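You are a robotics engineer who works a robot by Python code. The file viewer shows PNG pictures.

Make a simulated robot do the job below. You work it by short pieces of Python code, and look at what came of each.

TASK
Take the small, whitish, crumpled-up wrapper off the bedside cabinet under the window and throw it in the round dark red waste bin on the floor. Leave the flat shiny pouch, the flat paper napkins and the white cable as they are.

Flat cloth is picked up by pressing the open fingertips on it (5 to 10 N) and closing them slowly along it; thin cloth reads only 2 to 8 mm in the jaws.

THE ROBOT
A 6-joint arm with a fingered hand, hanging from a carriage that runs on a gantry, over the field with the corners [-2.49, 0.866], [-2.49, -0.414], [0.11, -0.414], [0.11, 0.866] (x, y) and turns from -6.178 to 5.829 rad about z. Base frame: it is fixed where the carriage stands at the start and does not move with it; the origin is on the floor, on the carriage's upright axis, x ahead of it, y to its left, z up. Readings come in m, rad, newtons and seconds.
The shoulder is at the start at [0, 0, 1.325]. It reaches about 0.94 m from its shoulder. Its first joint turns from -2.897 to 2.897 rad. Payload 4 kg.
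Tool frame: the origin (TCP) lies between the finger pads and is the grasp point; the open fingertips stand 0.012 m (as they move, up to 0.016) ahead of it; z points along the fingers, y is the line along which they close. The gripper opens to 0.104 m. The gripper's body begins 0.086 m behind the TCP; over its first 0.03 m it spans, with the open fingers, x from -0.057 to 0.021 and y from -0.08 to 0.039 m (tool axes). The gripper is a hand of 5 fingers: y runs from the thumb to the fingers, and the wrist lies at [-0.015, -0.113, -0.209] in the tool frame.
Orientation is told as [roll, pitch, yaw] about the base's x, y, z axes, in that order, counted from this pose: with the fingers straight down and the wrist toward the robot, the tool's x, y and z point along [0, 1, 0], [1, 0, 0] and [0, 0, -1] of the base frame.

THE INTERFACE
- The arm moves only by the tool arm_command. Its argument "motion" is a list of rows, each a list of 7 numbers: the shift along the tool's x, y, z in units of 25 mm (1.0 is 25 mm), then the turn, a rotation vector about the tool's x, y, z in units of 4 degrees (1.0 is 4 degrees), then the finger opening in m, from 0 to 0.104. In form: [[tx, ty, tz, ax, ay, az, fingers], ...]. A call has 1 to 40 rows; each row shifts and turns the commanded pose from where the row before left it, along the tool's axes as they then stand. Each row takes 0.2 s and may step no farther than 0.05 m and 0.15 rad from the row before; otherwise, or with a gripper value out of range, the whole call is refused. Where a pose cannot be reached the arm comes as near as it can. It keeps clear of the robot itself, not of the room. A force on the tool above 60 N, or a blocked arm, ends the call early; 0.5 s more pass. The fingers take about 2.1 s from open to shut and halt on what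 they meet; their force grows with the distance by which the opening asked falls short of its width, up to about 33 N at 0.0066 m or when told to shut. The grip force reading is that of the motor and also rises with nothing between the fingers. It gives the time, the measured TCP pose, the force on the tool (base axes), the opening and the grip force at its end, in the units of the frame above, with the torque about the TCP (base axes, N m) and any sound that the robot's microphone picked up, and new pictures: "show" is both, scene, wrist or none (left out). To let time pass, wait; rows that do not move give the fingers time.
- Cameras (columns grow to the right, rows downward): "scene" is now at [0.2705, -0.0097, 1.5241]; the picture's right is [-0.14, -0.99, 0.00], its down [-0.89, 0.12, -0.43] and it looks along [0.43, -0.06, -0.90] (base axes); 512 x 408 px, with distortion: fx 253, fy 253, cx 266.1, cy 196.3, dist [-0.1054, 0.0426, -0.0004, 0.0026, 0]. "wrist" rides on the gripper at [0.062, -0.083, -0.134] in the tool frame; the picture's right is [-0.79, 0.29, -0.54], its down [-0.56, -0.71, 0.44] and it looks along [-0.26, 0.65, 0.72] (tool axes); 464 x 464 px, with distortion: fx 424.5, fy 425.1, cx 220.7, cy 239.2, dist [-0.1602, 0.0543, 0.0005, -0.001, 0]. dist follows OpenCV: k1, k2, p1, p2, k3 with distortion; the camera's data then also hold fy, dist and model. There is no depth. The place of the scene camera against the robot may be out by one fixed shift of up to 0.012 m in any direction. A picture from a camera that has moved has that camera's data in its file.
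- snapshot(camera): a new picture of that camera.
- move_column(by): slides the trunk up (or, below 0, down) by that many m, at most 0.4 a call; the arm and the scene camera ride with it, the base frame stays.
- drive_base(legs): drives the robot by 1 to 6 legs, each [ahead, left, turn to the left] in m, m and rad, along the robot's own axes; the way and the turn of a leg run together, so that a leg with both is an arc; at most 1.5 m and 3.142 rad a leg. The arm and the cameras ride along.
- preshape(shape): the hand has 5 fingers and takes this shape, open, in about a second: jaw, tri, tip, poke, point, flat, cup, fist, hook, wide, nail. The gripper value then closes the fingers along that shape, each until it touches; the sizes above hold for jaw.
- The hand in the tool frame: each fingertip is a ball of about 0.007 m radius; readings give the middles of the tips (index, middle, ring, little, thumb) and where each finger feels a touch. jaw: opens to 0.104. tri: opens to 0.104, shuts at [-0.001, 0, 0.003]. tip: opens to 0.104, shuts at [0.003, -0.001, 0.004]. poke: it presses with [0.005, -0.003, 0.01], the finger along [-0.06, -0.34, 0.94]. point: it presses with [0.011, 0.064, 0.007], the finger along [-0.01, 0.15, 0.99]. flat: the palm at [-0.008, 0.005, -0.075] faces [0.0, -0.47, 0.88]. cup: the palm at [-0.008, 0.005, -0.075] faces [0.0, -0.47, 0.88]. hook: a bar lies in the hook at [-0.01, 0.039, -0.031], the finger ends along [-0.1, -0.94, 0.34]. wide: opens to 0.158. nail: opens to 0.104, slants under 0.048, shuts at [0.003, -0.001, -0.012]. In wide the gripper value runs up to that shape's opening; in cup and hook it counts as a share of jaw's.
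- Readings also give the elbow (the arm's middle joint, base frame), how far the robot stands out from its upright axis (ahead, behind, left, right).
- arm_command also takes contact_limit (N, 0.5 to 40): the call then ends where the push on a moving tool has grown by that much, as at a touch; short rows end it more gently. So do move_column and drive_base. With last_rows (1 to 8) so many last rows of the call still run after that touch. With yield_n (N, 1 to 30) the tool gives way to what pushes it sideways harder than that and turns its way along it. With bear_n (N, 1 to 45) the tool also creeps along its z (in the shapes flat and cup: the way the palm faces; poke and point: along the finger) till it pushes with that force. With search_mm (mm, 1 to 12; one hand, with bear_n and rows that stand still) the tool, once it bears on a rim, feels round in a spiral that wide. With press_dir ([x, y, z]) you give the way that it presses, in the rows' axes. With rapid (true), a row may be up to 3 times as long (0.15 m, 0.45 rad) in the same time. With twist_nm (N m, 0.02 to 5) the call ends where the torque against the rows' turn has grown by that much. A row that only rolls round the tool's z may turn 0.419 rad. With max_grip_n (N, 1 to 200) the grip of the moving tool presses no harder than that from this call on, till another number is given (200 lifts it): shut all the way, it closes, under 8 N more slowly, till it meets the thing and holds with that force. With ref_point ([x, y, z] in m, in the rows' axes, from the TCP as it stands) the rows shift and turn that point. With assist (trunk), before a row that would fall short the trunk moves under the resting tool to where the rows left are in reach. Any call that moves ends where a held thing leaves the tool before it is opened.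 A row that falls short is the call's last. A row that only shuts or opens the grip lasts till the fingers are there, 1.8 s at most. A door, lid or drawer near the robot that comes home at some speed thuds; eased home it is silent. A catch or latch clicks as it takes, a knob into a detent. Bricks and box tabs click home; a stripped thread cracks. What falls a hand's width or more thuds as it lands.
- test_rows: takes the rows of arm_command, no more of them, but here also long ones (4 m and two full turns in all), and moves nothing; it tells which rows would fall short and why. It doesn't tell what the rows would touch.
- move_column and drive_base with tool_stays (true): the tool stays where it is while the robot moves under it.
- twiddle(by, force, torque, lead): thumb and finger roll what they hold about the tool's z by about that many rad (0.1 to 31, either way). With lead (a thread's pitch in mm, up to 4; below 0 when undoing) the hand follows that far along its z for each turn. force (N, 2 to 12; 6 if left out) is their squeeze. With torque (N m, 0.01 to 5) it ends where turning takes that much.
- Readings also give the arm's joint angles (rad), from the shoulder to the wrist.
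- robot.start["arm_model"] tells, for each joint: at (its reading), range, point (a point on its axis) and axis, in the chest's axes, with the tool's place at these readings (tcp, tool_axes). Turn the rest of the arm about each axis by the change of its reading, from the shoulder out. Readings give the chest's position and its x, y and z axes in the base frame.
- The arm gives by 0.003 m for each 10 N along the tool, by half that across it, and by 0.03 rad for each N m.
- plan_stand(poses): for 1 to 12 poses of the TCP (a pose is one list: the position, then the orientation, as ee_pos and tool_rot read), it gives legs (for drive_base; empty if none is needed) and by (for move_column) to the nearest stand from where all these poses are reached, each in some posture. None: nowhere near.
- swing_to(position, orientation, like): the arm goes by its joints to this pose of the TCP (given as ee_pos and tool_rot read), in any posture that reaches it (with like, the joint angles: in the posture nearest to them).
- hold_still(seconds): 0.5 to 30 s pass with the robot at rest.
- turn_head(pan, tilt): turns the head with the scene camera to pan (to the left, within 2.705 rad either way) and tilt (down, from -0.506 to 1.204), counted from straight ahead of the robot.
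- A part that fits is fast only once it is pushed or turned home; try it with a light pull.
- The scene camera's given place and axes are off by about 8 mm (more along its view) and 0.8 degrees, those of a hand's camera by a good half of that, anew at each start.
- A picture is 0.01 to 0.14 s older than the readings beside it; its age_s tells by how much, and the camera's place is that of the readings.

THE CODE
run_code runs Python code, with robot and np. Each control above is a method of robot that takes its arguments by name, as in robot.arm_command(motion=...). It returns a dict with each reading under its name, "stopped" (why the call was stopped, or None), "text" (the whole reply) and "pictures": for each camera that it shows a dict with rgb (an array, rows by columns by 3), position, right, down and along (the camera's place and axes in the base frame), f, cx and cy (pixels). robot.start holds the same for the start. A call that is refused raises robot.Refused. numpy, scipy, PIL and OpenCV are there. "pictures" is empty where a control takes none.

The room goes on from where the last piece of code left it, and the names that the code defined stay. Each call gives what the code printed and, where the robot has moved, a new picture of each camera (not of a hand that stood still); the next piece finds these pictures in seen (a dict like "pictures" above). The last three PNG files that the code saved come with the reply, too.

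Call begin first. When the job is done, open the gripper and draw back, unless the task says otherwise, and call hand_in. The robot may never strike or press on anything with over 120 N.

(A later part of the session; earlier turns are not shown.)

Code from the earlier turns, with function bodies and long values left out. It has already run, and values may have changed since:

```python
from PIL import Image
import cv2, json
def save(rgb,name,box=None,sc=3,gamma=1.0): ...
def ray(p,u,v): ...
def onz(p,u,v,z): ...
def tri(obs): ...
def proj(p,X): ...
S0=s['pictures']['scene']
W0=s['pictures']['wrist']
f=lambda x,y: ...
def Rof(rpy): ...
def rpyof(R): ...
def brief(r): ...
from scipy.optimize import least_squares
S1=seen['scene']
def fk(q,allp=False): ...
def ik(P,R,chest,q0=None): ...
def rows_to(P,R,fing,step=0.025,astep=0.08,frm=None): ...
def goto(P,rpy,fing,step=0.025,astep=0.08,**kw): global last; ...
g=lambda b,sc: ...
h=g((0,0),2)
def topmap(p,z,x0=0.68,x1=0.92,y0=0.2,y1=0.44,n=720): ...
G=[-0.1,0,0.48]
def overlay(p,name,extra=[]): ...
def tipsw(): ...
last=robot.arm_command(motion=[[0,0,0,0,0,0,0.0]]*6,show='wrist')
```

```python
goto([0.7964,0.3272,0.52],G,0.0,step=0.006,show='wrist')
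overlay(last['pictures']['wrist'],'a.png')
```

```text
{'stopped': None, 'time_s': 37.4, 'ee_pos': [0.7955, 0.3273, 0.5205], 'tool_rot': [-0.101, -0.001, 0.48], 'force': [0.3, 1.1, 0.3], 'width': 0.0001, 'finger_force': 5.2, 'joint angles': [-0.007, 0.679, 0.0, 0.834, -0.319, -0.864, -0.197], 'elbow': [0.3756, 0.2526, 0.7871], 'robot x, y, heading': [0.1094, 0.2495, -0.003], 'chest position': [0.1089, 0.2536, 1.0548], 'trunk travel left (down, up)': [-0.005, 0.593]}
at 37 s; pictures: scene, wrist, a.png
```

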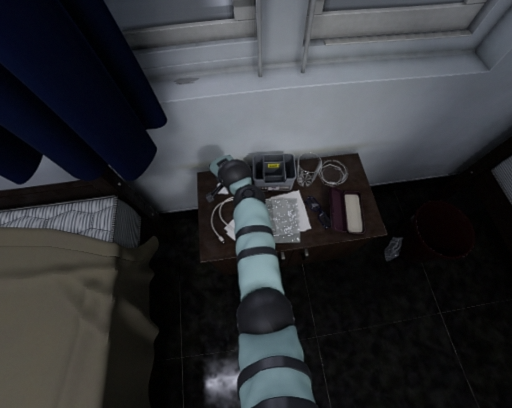

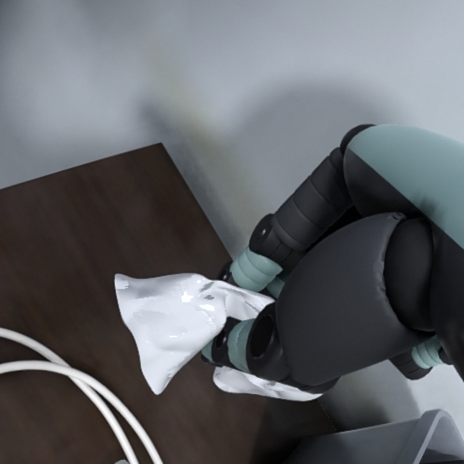

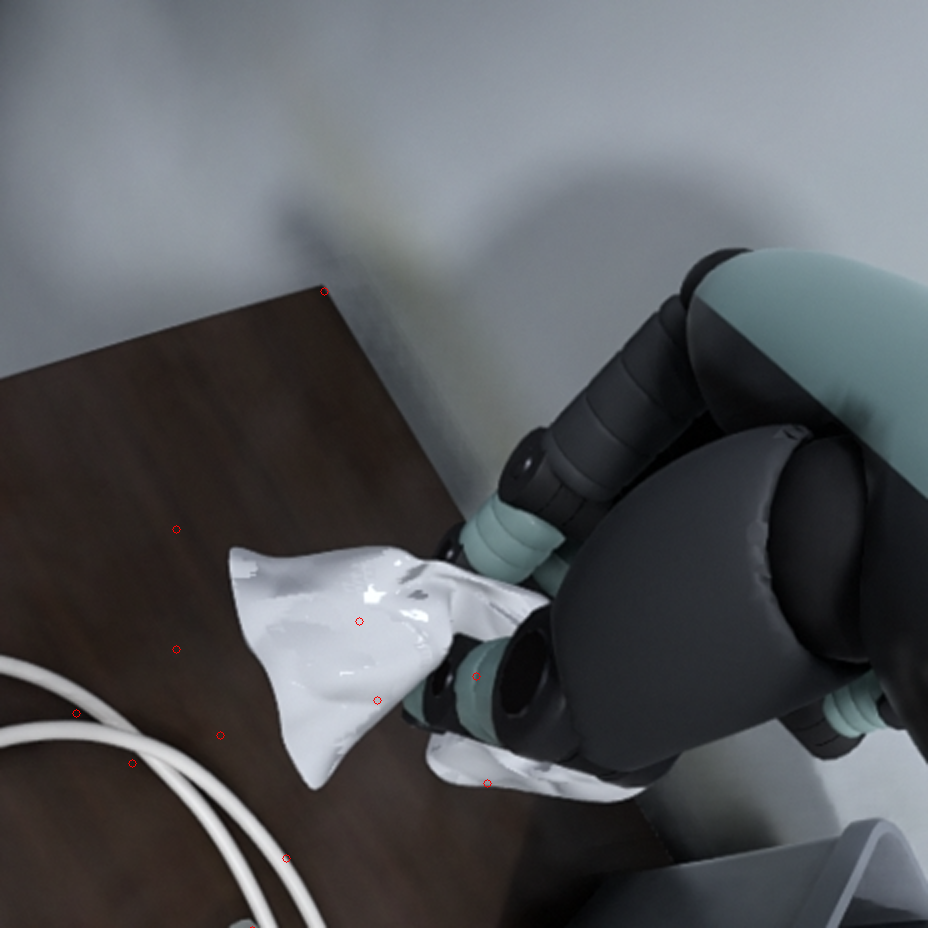

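```python
goto([0.78,0.325,0.565],G,0.0,step=0.012)
goto([0.70,0.28,0.57],[0,0,0],0.0,step=0.015,astep=0.06)
last=robot.move_column(by=0.08);brief(last)
goto([0.62,0.22,0.62],[0,0,0],0.0,step=0.015)
Sa=robot.snapshot(camera='scene')['pictures']['scene']
save(Sa['rgb'],'a.png',None,2,0.55)
```

```text
{'stopped': None, 'time_s': 38.7, 'ee_pos': [0.7814, 0.3246, 0.5643], 'tool_rot': [-0.101, -0.001, 0.48], 'force': [-0.9, 0.3, -0.2], 'width': 0.0001, 'finger_force': 4.9, 'joint angles': [0.012, 0.618, 0.0, 1.084, -0.438, -1.038, -0.075], 'elbow': [0.358, 0.2488, 0.7731], 'robot x, y, heading': [0.1094, 0.2495, -0.003], 'chest position': [0.1093, 0.2537, 1.0548], 'trunk travel left (down, up)': [-0.005, 0.593]}
{'stopped': None, 'time_s': 41.0, 'ee_pos': [0.6991, 0.2802, 0.5721], 'tool_rot': [0.001, 0.002, 0.001], 'force': [0.3, -0.7, 0.1], 'width': 0.0001, 'finger_force': 5.4, 'joint angles': [-0.04, 0.333, 0.0, 1.566, 0.07, -1.257, -0.037], 'elbow': [0.2676, 0.2602, 0.7145], 'robot x, y, heading': [0.1094, 0.2495, -0.003], 'chest position': [0.1091, 0.2536, 1.0548], 'trunk travel left (down, up)': [-0.005, 0.593]}
{'stopped': None, 'time_s': 42.6, 'ee_pos': [0.6997, 0.2805, 0.6513], 'tool_rot': [-0.001, 0.004, 0.001], 'force': [0.0, -0.6, 0.7], 'width': 0.0001, 'finger_force': 4.5, 'joint angles': [-0.042, 0.335, 0.0, 1.564, 0.075, -1.257, -0.042], 'elbow': [0.2679, 0.2575, 0.7897], 'robot x, y, heading': [0.1094, 0.2495, -0.003], 'chest position': [0.1105, 0.2526, 1.1345], 'trunk travel left (down, up)': [-0.085, 0.513]}
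{'stopped': None, 'time_s': 44.4, 'ee_pos': [0.6194, 0.2197, 0.6201], 'tool_rot': [-0.001, 0.002, 0.001], 'force': [0.3, -0.2, -0.8], 'width': 0.0001, 'finger_force': 4.8, 'joint angles': [0.183, 0.124, 0.0, 1.761, -0.342, -1.234, 0.173], 'elbow': [0.1924, 0.2363, 0.7632], 'robot x, y, heading': [0.1094, 0.2495, -0.003], 'chest position': [0.1106, 0.2526, 1.1345], 'trunk travel left (down, up)': [-0.085, 0.513]}
at 44 s; pictures: scene, wrist, a.png
```

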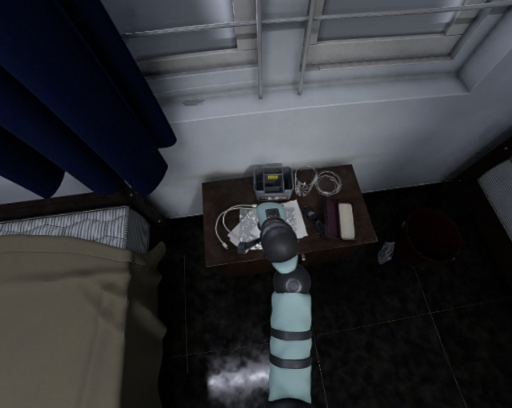

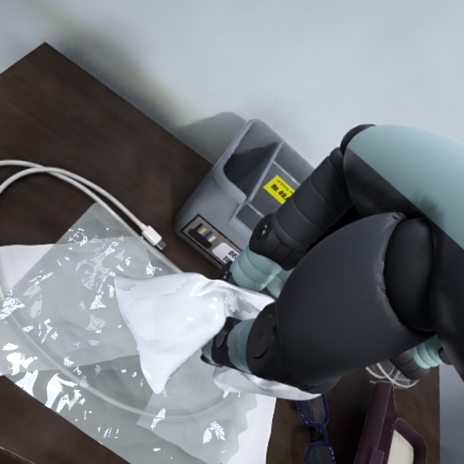

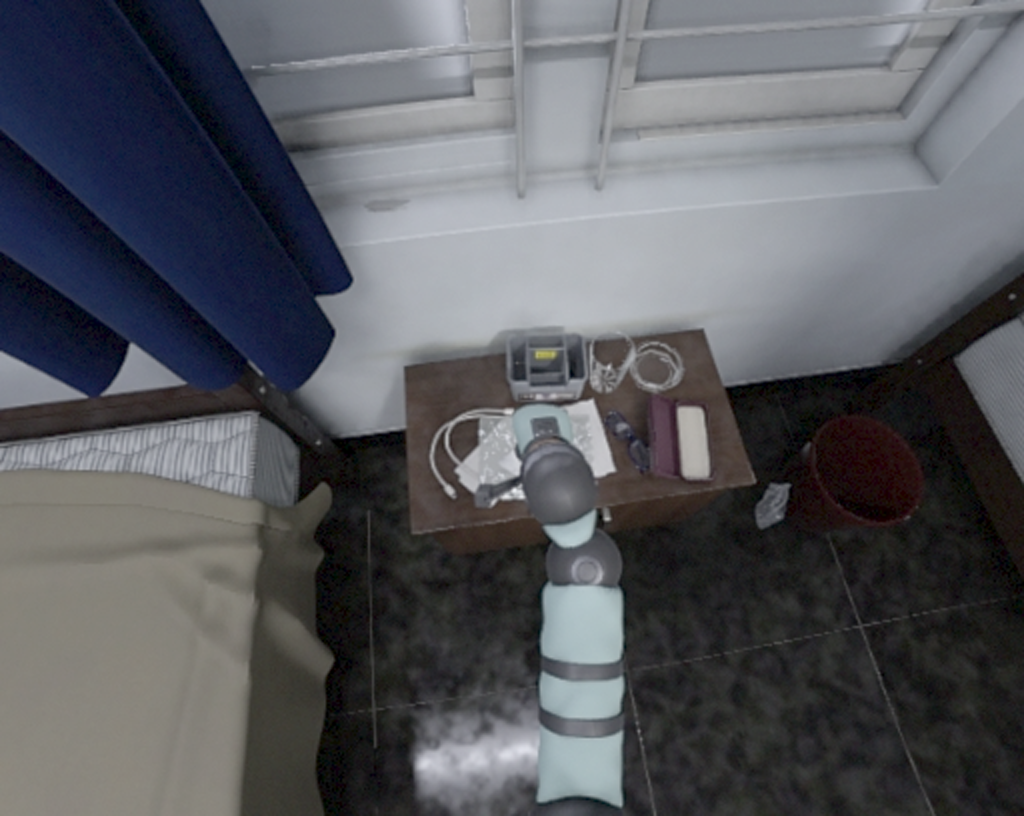

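```python
last=robot.drive_base(legs=[[0,-0.58,0]]);brief(last)
Sb=last['pictures']['scene']
save(Sb['rgb'],'a.png',None,2,0.5)
```

```text
{'stopped': None, 'time_s': 47.7, 'ee_pos': [0.621, -0.334, 0.6197], 'tool_rot': [-0.002, 0.003, 0.015], 'force': [0.3, 0.5, 0.1], 'width': 0.0001, 'finger_force': 5.3, 'joint angles': [0.182, 0.126, 0.0, 1.761, -0.34, -1.234, 0.173], 'elbow': [0.1901, -0.3232, 0.7678], 'robot x, y, heading': [0.1089, -0.3079, 0.006], 'chest position': [0.1093, -0.307, 1.1355], 'trunk travel left (down, up)': [-0.085, 0.513]}
at 48 s; pictures: scene, wrist, a.png
```

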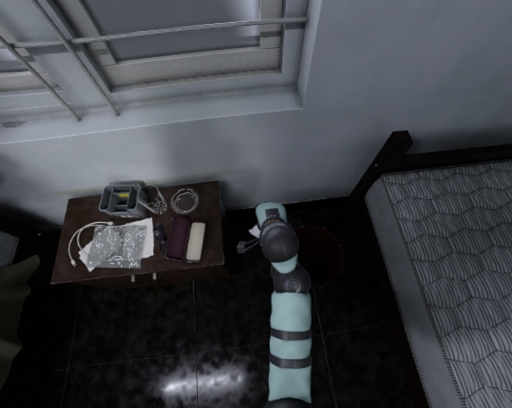

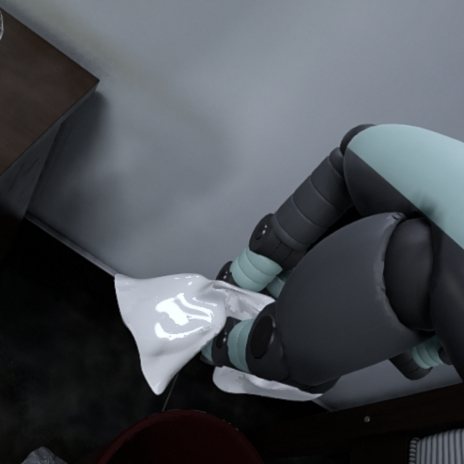

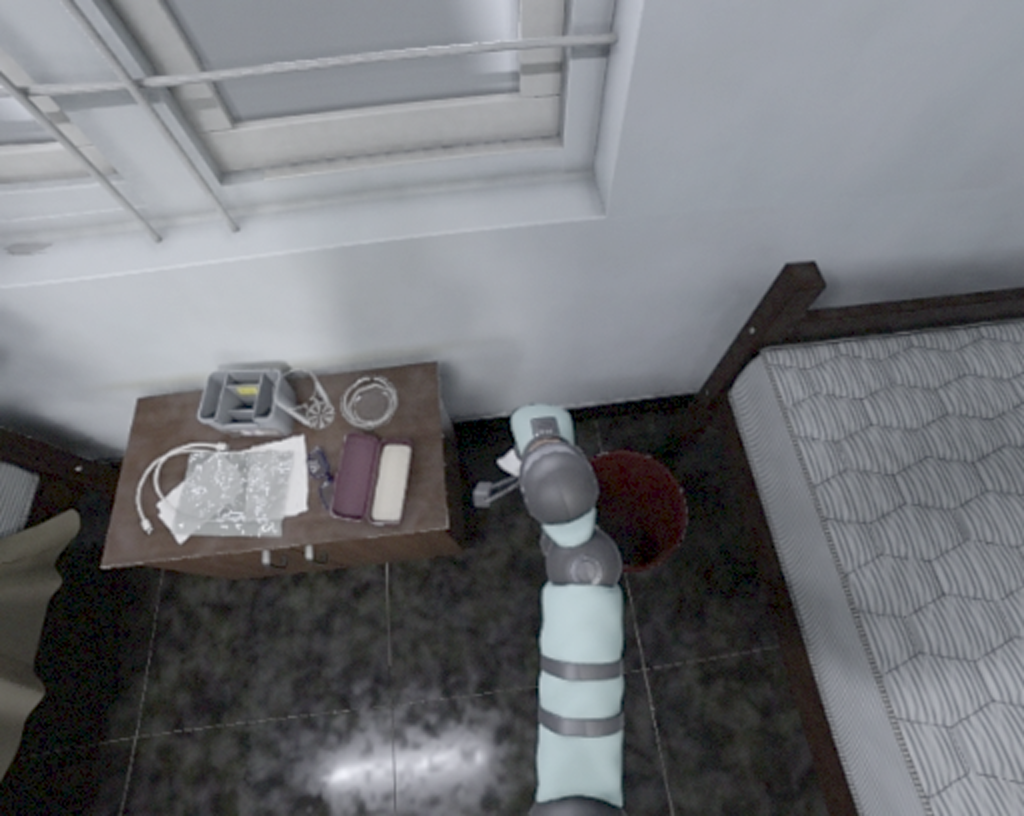

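```python
Wb=seen['wrist']
rim=[(Sa,h(*q)) for q in [(852,417),(812,452),(830,500),(880,524),(915,508),(922,478),(895,435)]]+\
[(Sb,h(*q)) for q in [(620,451),(660,465),(686,510),(672,552),(635,571)]]+\
[(S0,h(*q)) for q in [(715,421),(675,445),(750,437),(766,470),(750,502)]]+\
[(S1,h(*q)) for q in [(827,431),(792,460),(810,502),(855,522),(885,490),(865,446)]]+\
[(W0,h(*q)) for q in [(480,630),(420,655),(385,705),(378,780)]]+[(Wb,q) for q in [(180,410),(130,425),(98,462),(230,422),(262,460)]]
def res(x): return [np.linalg.norm(onz(p,*q,x[2])[:2]-x[:2])-x[3] for p,q in rim]
o=least_squares(res,[0.6,-0.54,0.27,0.11]);print(o.x,np.round(o.fun,3));B=o.x
print('bed',onz(Sb,*h(732,390),0.45),onz(Sb,*h(900,750),0.45))
for yaw in (0,-0.3,-0.45):
  for zc in (1.1355,1.06):
    print(yaw,zc,ik(np.array([B[0],B[1],0.30]),Rof([0,0,yaw]),np.array([0.109,-0.307,zc])))
```

```text
[ 0.5928 -0.5375  0.281   0.1244] [-0.    -0.001 -0.001 -0.     0.002  0.003 -0.002  0.001 -0.     0.004
  0.004  0.005 -0.002 -0.004 -0.001  0.001 -0.005  0.002  0.003 -0.008
 -0.005 -0.003  0.001 -0.001  0.001  0.003 -0.    -0.001  0.005  0.005
 -0.001 -0.003]
bed [ 0.7579 -0.7586  0.45  ] [ 0.1344 -0.8429  0.45  ]
0 1.1355 (array([ 0.575 ,  0.5029,  0.    ,  0.2141, -0.2342, -0.0988, -0.4523]), np.float64(0.06168904663513574))
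0 1.06 (array([ 0.6396,  0.5784,  0.    ,  0.2098, -0.3604, -0.219 , -0.4526]), np.float64(0.007321987220847358))
-0.3 1.1355 (array([ 0.5077,  0.4905,  0.    ,  0.2146, -0.0801, -0.0434, -0.1654]), np.float64(0.053048201674312026))
-0.3 1.06 (array([ 0.5455,  0.4347,  0.    ,  0.4852, -0.153 , -0.2857, -0.1541]), np.float64(2.122837228491639e-09))
-0.45 1.1355 (array([ 0.4685,  0.4874,  0.    ,  0.2146,  0.0051, -0.0353, -0.0161]), np.float64(0.05108346680060683))
-0.45 1.06 (array([ 0.4823,  0.3998,  0.    ,  0.5496, -0.0203, -0.304 , -0.0197]), np.float64(1.0091682572212654e-11))
at 48 s; pictures: none, as the robot has not moved
```

```python
goto([0.597,-0.535,0.52],[0,0,-0.4],0.0,step=0.018,astep=0.06)
last=robot.move_column(by=-0.078);brief(last)
goto([0.597,-0.535,0.37],[0,0,-0.4],0.0,step=0.015,show='both')
p=last['pictures']['wrist']
im=(255*(p['rgb']/255.)**0.5).astype(np.uint8);im=cv2.resize(im,None,fx=2,fy=2)
for a in np.linspace(0,6.28,40):
    u=proj(p,[B[0]+B[3]*np.cos(a),B[1]+B[3]*np.sin(a),B[2]])[0]*2
    if abs(u).max()<2000: cv2.circle(im,tuple(int(x) for x in u),3,(0,255,0),1)
Image.fromarray(im).save('a.png');save(last['pictures']['scene']['rgb'],'b.png',(220,160,420,340),5,0.5)
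```

```text
{'stopped': None, 'time_s': 50.7, 'ee_pos': [0.5956, -0.5354, 0.5203], 'tool_rot': [0.0, -0.001, -0.402], 'force': [0.0, 0.2, 0.1], 'width': 0.0001, 'finger_force': 4.9, 'joint angles': [0.508, 0.169, 0.0, 1.391, -0.096, -0.915, -0.003], 'elbow': [0.1985, -0.3579, 0.7723], 'robot x, y, heading': [0.1089, -0.3082, 0.006], 'chest position': [0.1092, -0.3075, 1.1355], 'trunk travel left (down, up)': [-0.085, 0.513]}
{'stopped': None, 'time_s': 52.2, 'ee_pos': [0.5965, -0.5365, 0.4418], 'tool_rot': [-0.001, -0.001, -0.402], 'force': [-0.4, -0.2, -0.1], 'width': 0.0001, 'finger_force': 5.5, 'joint angles': [0.51, 0.169, 0.0, 1.389, -0.096, -0.913, -0.005], 'elbow': [0.1975, -0.3562, 0.6937], 'robot x, y, heading': [0.1089, -0.3082, 0.006], 'chest position': [0.11, -0.3085, 1.0578], 'trunk travel left (down, up)': [-0.007, 0.591]}
{'stopped': None, 'time_s': 53.7, 'ee_pos': [0.5969, -0.5341, 0.371], 'tool_rot': [-0.002, 0.0, -0.401], 'force': [0.3, 0.1, -0.8], 'width': 0.0001, 'finger_force': 5.4, 'joint angles': [0.499, 0.222, 0.0, 1.093, -0.068, -0.67, -0.031], 'elbow': [0.217, -0.3639, 0.6989], 'robot x, y, heading': [0.1089, -0.3082, 0.006], 'chest position': [0.1098, -0.3084, 1.0578], 'trunk travel left (down, up)': [-0.007, 0.591]}
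at 54 s; pictures: scene, wrist, a.png, b.png
```

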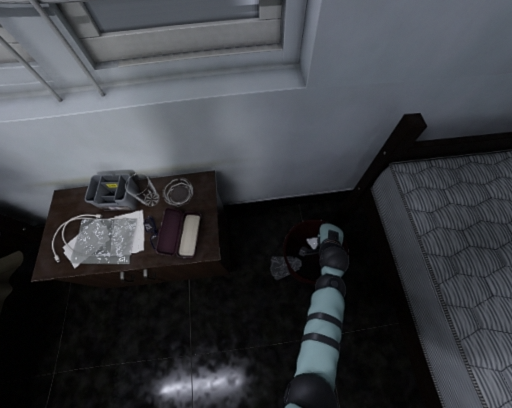

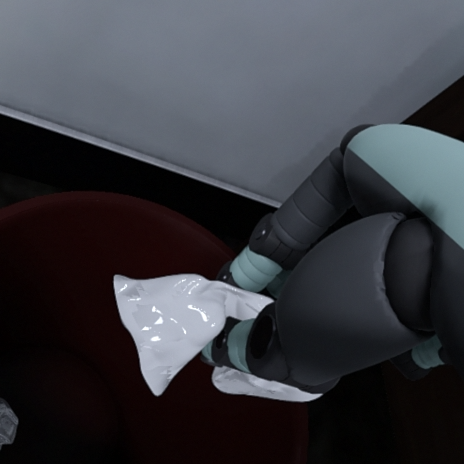

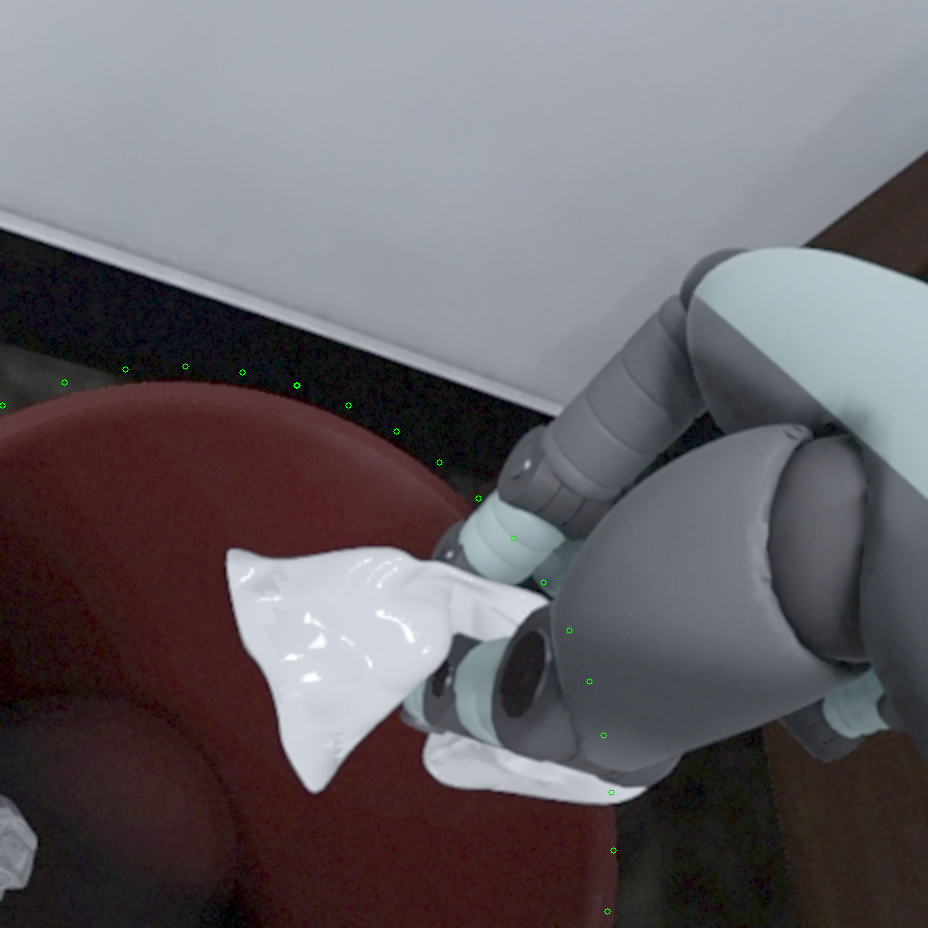

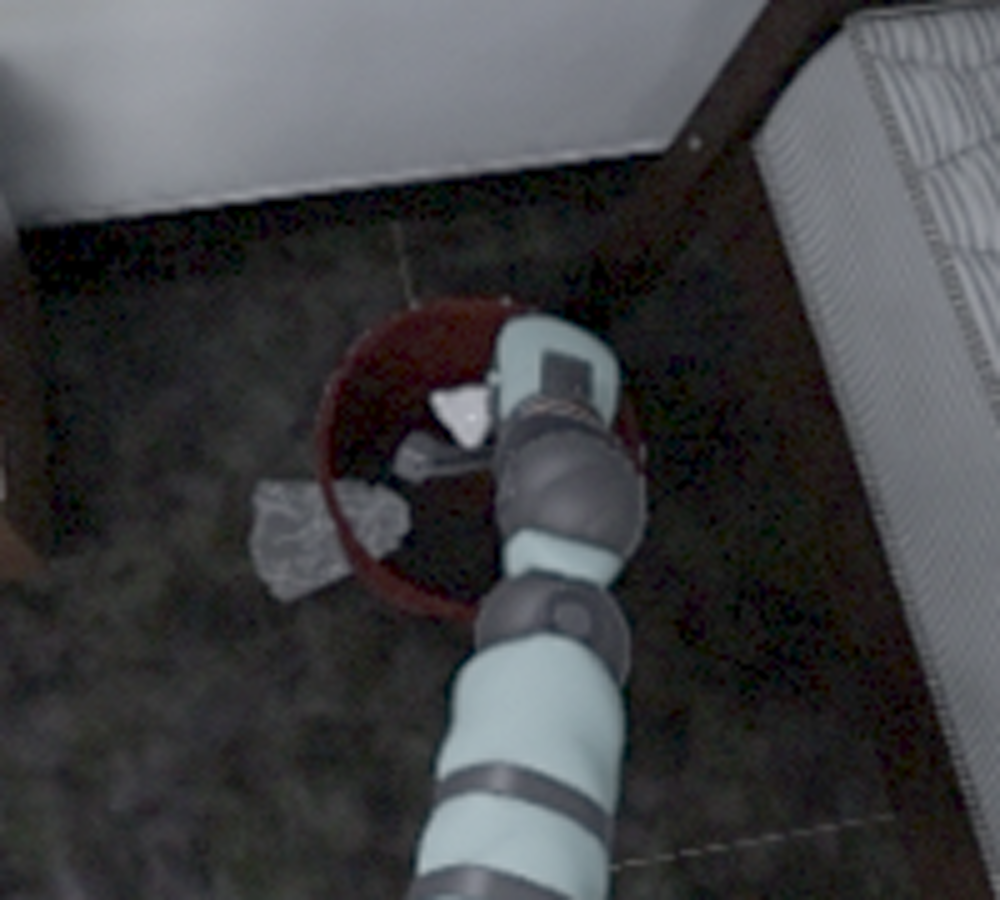

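```python
print(robot.test_rows(motion=rows_to([0.592,-0.535,0.285],Rof([0,0,-0.4]),0.0))['text'])
goto([0.592,-0.535,0.285],[0,0,-0.4],0.0,step=0.01,contact_limit=4)
if last['stopped'] is None:
    last=robot.arm_command(motion=[[0,0,0,0,0,0,0.1]]*3);print(last['text'])
    last=robot.hold_still(seconds=1.5);print(last['text'])
p=robot.snapshot(camera='wrist')['pictures']['wrist'];save(p['rgb'],'a.png',None,2,0.55)
```

```text
every row is in reach
fingertips at the last pose, as now bent (base frame): [[0.597, -0.53, 0.28], [0.59, -0.545, 0.28], [0.576, -0.558, 0.348], [0.567, -0.571, 0.353], [0.582, -0.532, 0.28]]
{'stopped': None, 'time_s': 57.7, 'ee_pos': [0.5909, -0.5347, 0.2842], 'tool_rot': [-0.002, -0.002, -0.401], 'force': [-0.4, -0.1, 0.4], 'width': 0.0001, 'finger_force': 5.3, 'joint angles': [0.506, 0.483, 0.0, 0.337, -0.058, -0.175, -0.068], 'elbow': [0.2923, -0.4051, 0.7417], 'robot x, y, heading': [0.1089, -0.3082, 0.006], 'chest position': [0.1098, -0.3084, 1.0577], 'trunk travel left (down, up)': [-0.007, 0.591]}
time_s: 59.1
ee_pos: [0.591, -0.5344, 0.2838]
tool_rot: [-0.002, 0.0, -0.403]
force: [-1.6, 0.6, 0.1]
mean force: [0.04, -0.26, 0.2]
torque: [-0.03, 0.0, -0.04]
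width: 0.0967
finger_force: 0.2
shape: tri
fingertips: [[0.0107, 0.0556, 0.0039], [-0.0096, 0.0568, 0.0039], [-0.0257, -0.0068, -0.0557], [-0.0422, -0.0101, -0.0618], [-0.0005, -0.0578, 0.0021]]
joint angles: [0.504, 0.489, 0.0, 0.323, -0.056, -0.168, -0.068]
elbow: [0.2967, -0.4094, 0.743]
joints allow a turn about the tool's z of: [0.349, 0.0]
trunk travel left (down, up): [-0.007, 0.591]
robot x, y, heading: [0.1089, -0.3082, 0.006]
stands out: [0.548, 0.097, 0.096, 0.297]
chest position: [0.1098, -0.3084, 1.0577]
chest axes: [[1.0, 0.0088, 0.0], [-0.0088, 1.0, 0.0], [0.0, 0.0, 1.0]]
head pan, tilt: [-0.136, 1.124]
time_s: 60.7
ee_pos: [0.591, -0.5344, 0.2838]
tool_rot: [-0.002, 0.0, -0.403]
force: [0.4, -0.5, -0.5]
mean force: [0.05, 0.21, 0.04]
torque: [-0.03, 0.02, -0.03]
width: 0.0967
finger_force: 0.1
shape: tri
fingertips: [[0.0107, 0.0556, 0.0039], [-0.0096, 0.0568, 0.0039], [-0.0257, -0.0068, -0.0557], [-0.0422, -0.0101, -0.0618], [-0.0005, -0.0578, 0.0021]]
joint angles: [0.504, 0.489, 0.0, 0.323, -0.056, -0.168, -0.068]
elbow: [0.2967, -0.4094, 0.743]
trunk travel left (down, up): [-0.007, 0.591]
robot x, y, heading: [0.1089, -0.3082, 0.006]
stands out: [0.548, 0.097, 0.096, 0.297]
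chest position: [0.1098, -0.3084, 1.0577]
chest axes: [[1.0, 0.0088, 0.0], [-0.0088, 1.0, 0.0], [0.0, 0.0, 1.0]]
head pan, tilt: [-0.136, 1.124]
at 61 s; pictures: scene, wrist, a.png
```

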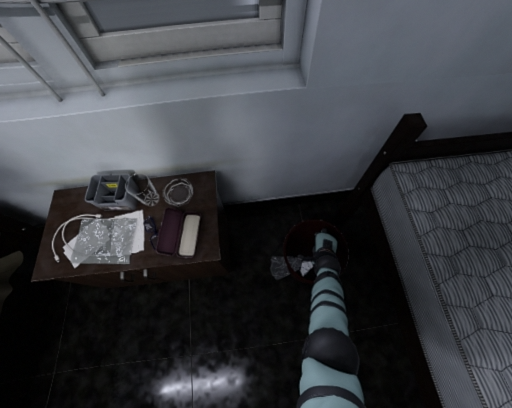

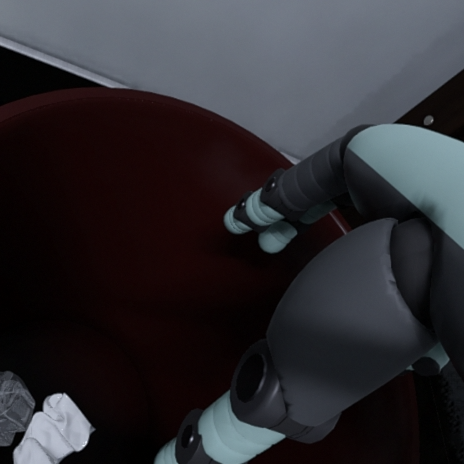

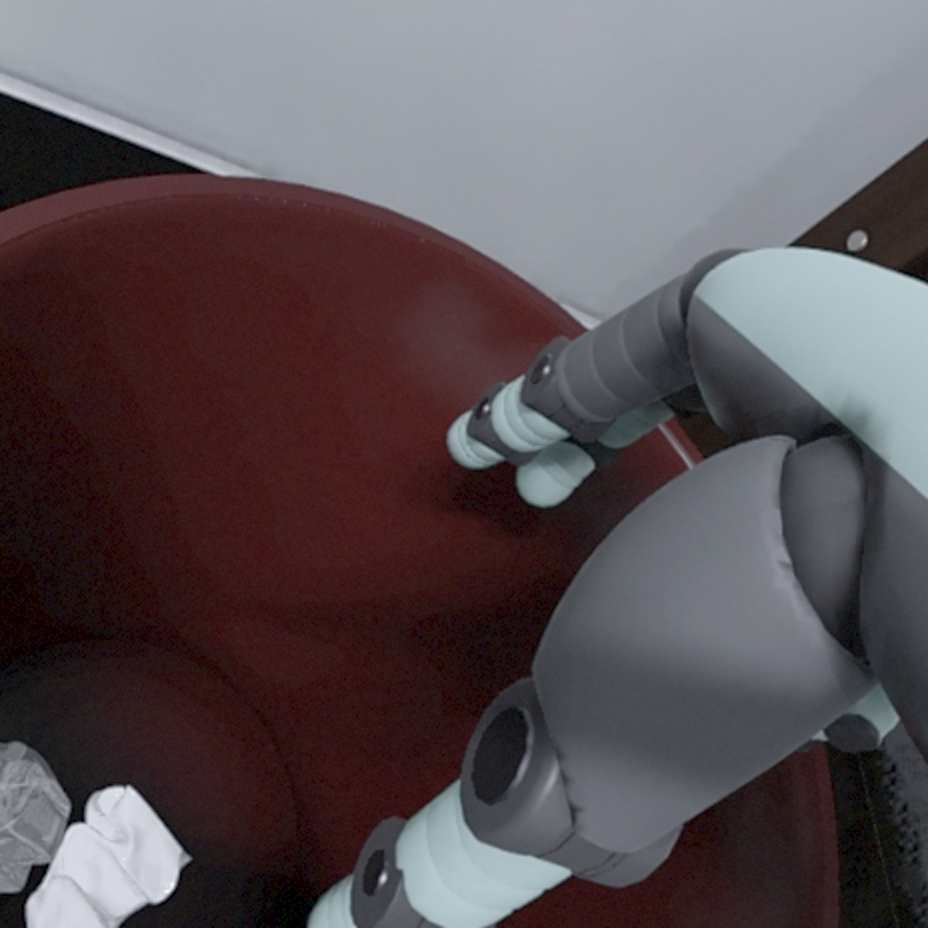

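```python
goto([0.592,-0.535,0.46],[0,0,-0.4],0.1,step=0.02)
last=robot.move_column(by=0.2);brief(last)
goto([0.46,-0.62,0.66],[0,0,-0.6],0.1,step=0.02)
Se=robot.snapshot(camera='scene')['pictures']['scene']
save(Se['rgb'],'a.png',None,2,0.55)
def tm(p):
    xs=np.linspace(0.95,0.52,430);ys=np.linspace(0.48,-0.24,720)
    XX,YY=np.meshgrid(xs,ys,indexing='ij')
    uv=proj(p,np.stack([XX.ravel(),YY.ravel(),np.full(XX.size,0.445)],1)).astype(np.float32).reshape(430,720,2)
    return cv2.remap(p['rgb'],uv[...,0],uv[...,1],cv2.INTER_CUBIC)
Image.fromarray(np.vstack([tm(S0),tm(Se)])).save('b.png')
```

```text
{'stopped': None, 'time_s': 63.2, 'ee_pos': [0.5903, -0.5361, 0.4609], 'tool_rot': [0.006, 0.003, -0.402], 'force': [-0.7, -0.1, 0.1], 'width': 0.0967, 'finger_force': 0.1, 'joint angles': [0.527, 0.155, 0.0, 1.466, -0.134, -0.977, 0.021], 'elbow': [0.1928, -0.3554, 0.6939], 'robot x, y, heading': [0.1089, -0.3082, 0.006], 'chest position': [0.1098, -0.3084, 1.0577], 'trunk travel left (down, up)': [-0.007, 0.591]}
{'stopped': None, 'time_s': 66.1, 'ee_pos': [0.5902, -0.536, 0.6606], 'tool_rot': [0.006, 0.0, -0.398], 'force': [0.9, -0.2, -0.8], 'width': 0.0967, 'finger_force': 0.1, 'joint angles': [0.527, 0.155, 0.0, 1.47, -0.136, -0.979, 0.023], 'elbow': [0.1945, -0.3564, 0.8904], 'robot x, y, heading': [0.1089, -0.3082, 0.006], 'chest position': [0.1106, -0.3086, 1.2552], 'trunk travel left (down, up)': [-0.207, 0.391]}
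{'stopped': None, 'time_s': 68.2, 'ee_pos': [0.4606, -0.6202, 0.6618], 'tool_rot': [-0.001, 0.006, -0.599], 'force': [0.7, -0.6, -0.4], 'width': 0.0967, 'finger_force': 0.1, 'joint angles': [0.883, 0.002, 0.0, 1.66, -0.316, -1.016, 0.049], 'elbow': [0.1354, -0.3351, 0.8808], 'robot x, y, heading': [0.1089, -0.3082, 0.006], 'chest position': [0.1105, -0.3085, 1.2552], 'trunk travel left (down, up)': [-0.207, 0.391]}
at 68 s; pictures: scene, wrist, a.png, b.png
```

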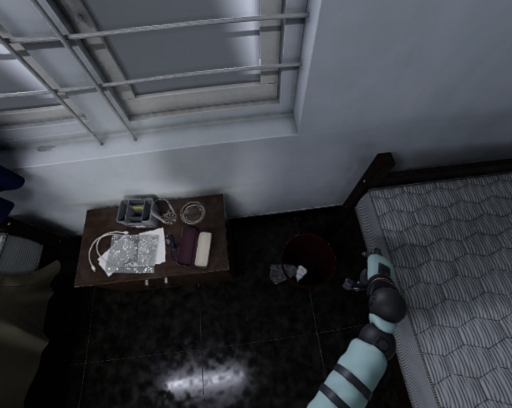

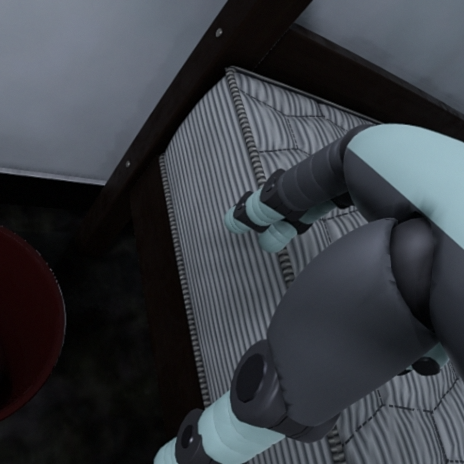

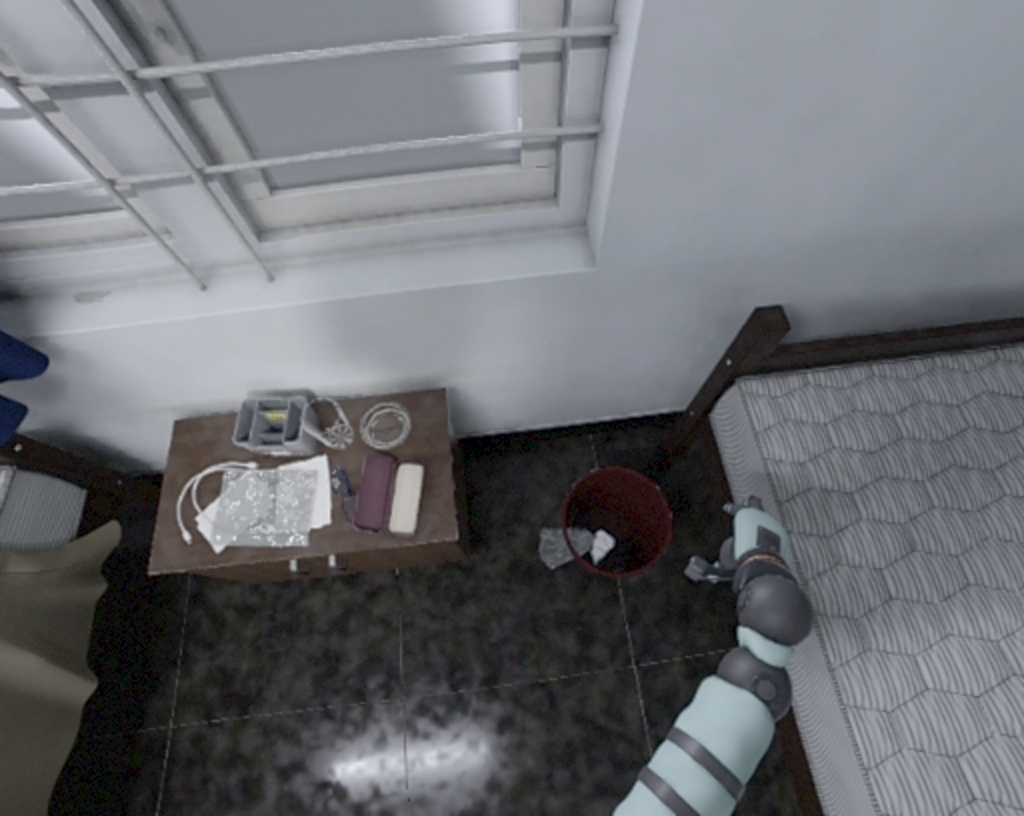

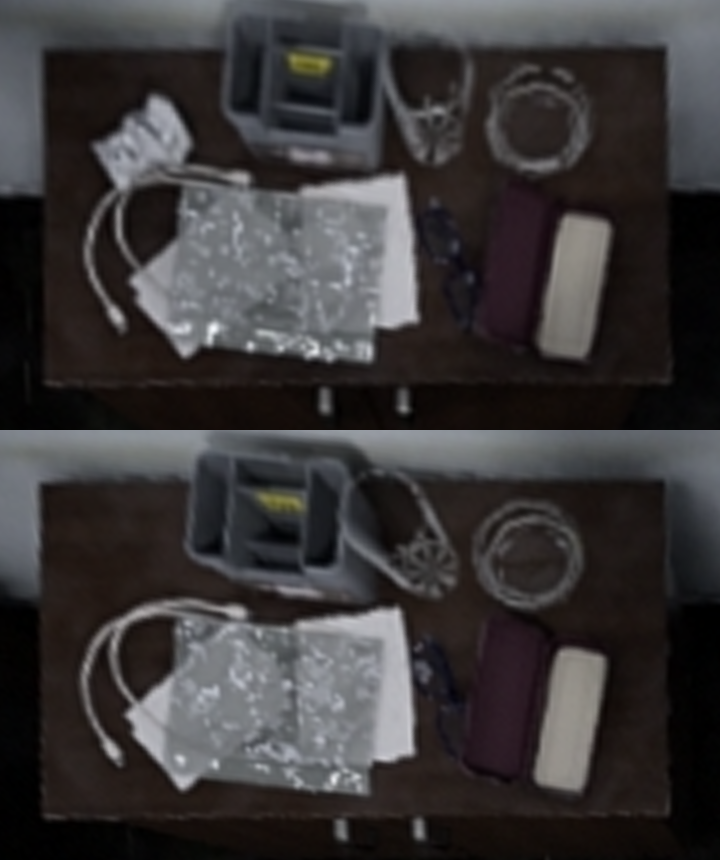

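Request:
hand_in()

```text
Handed in.
```

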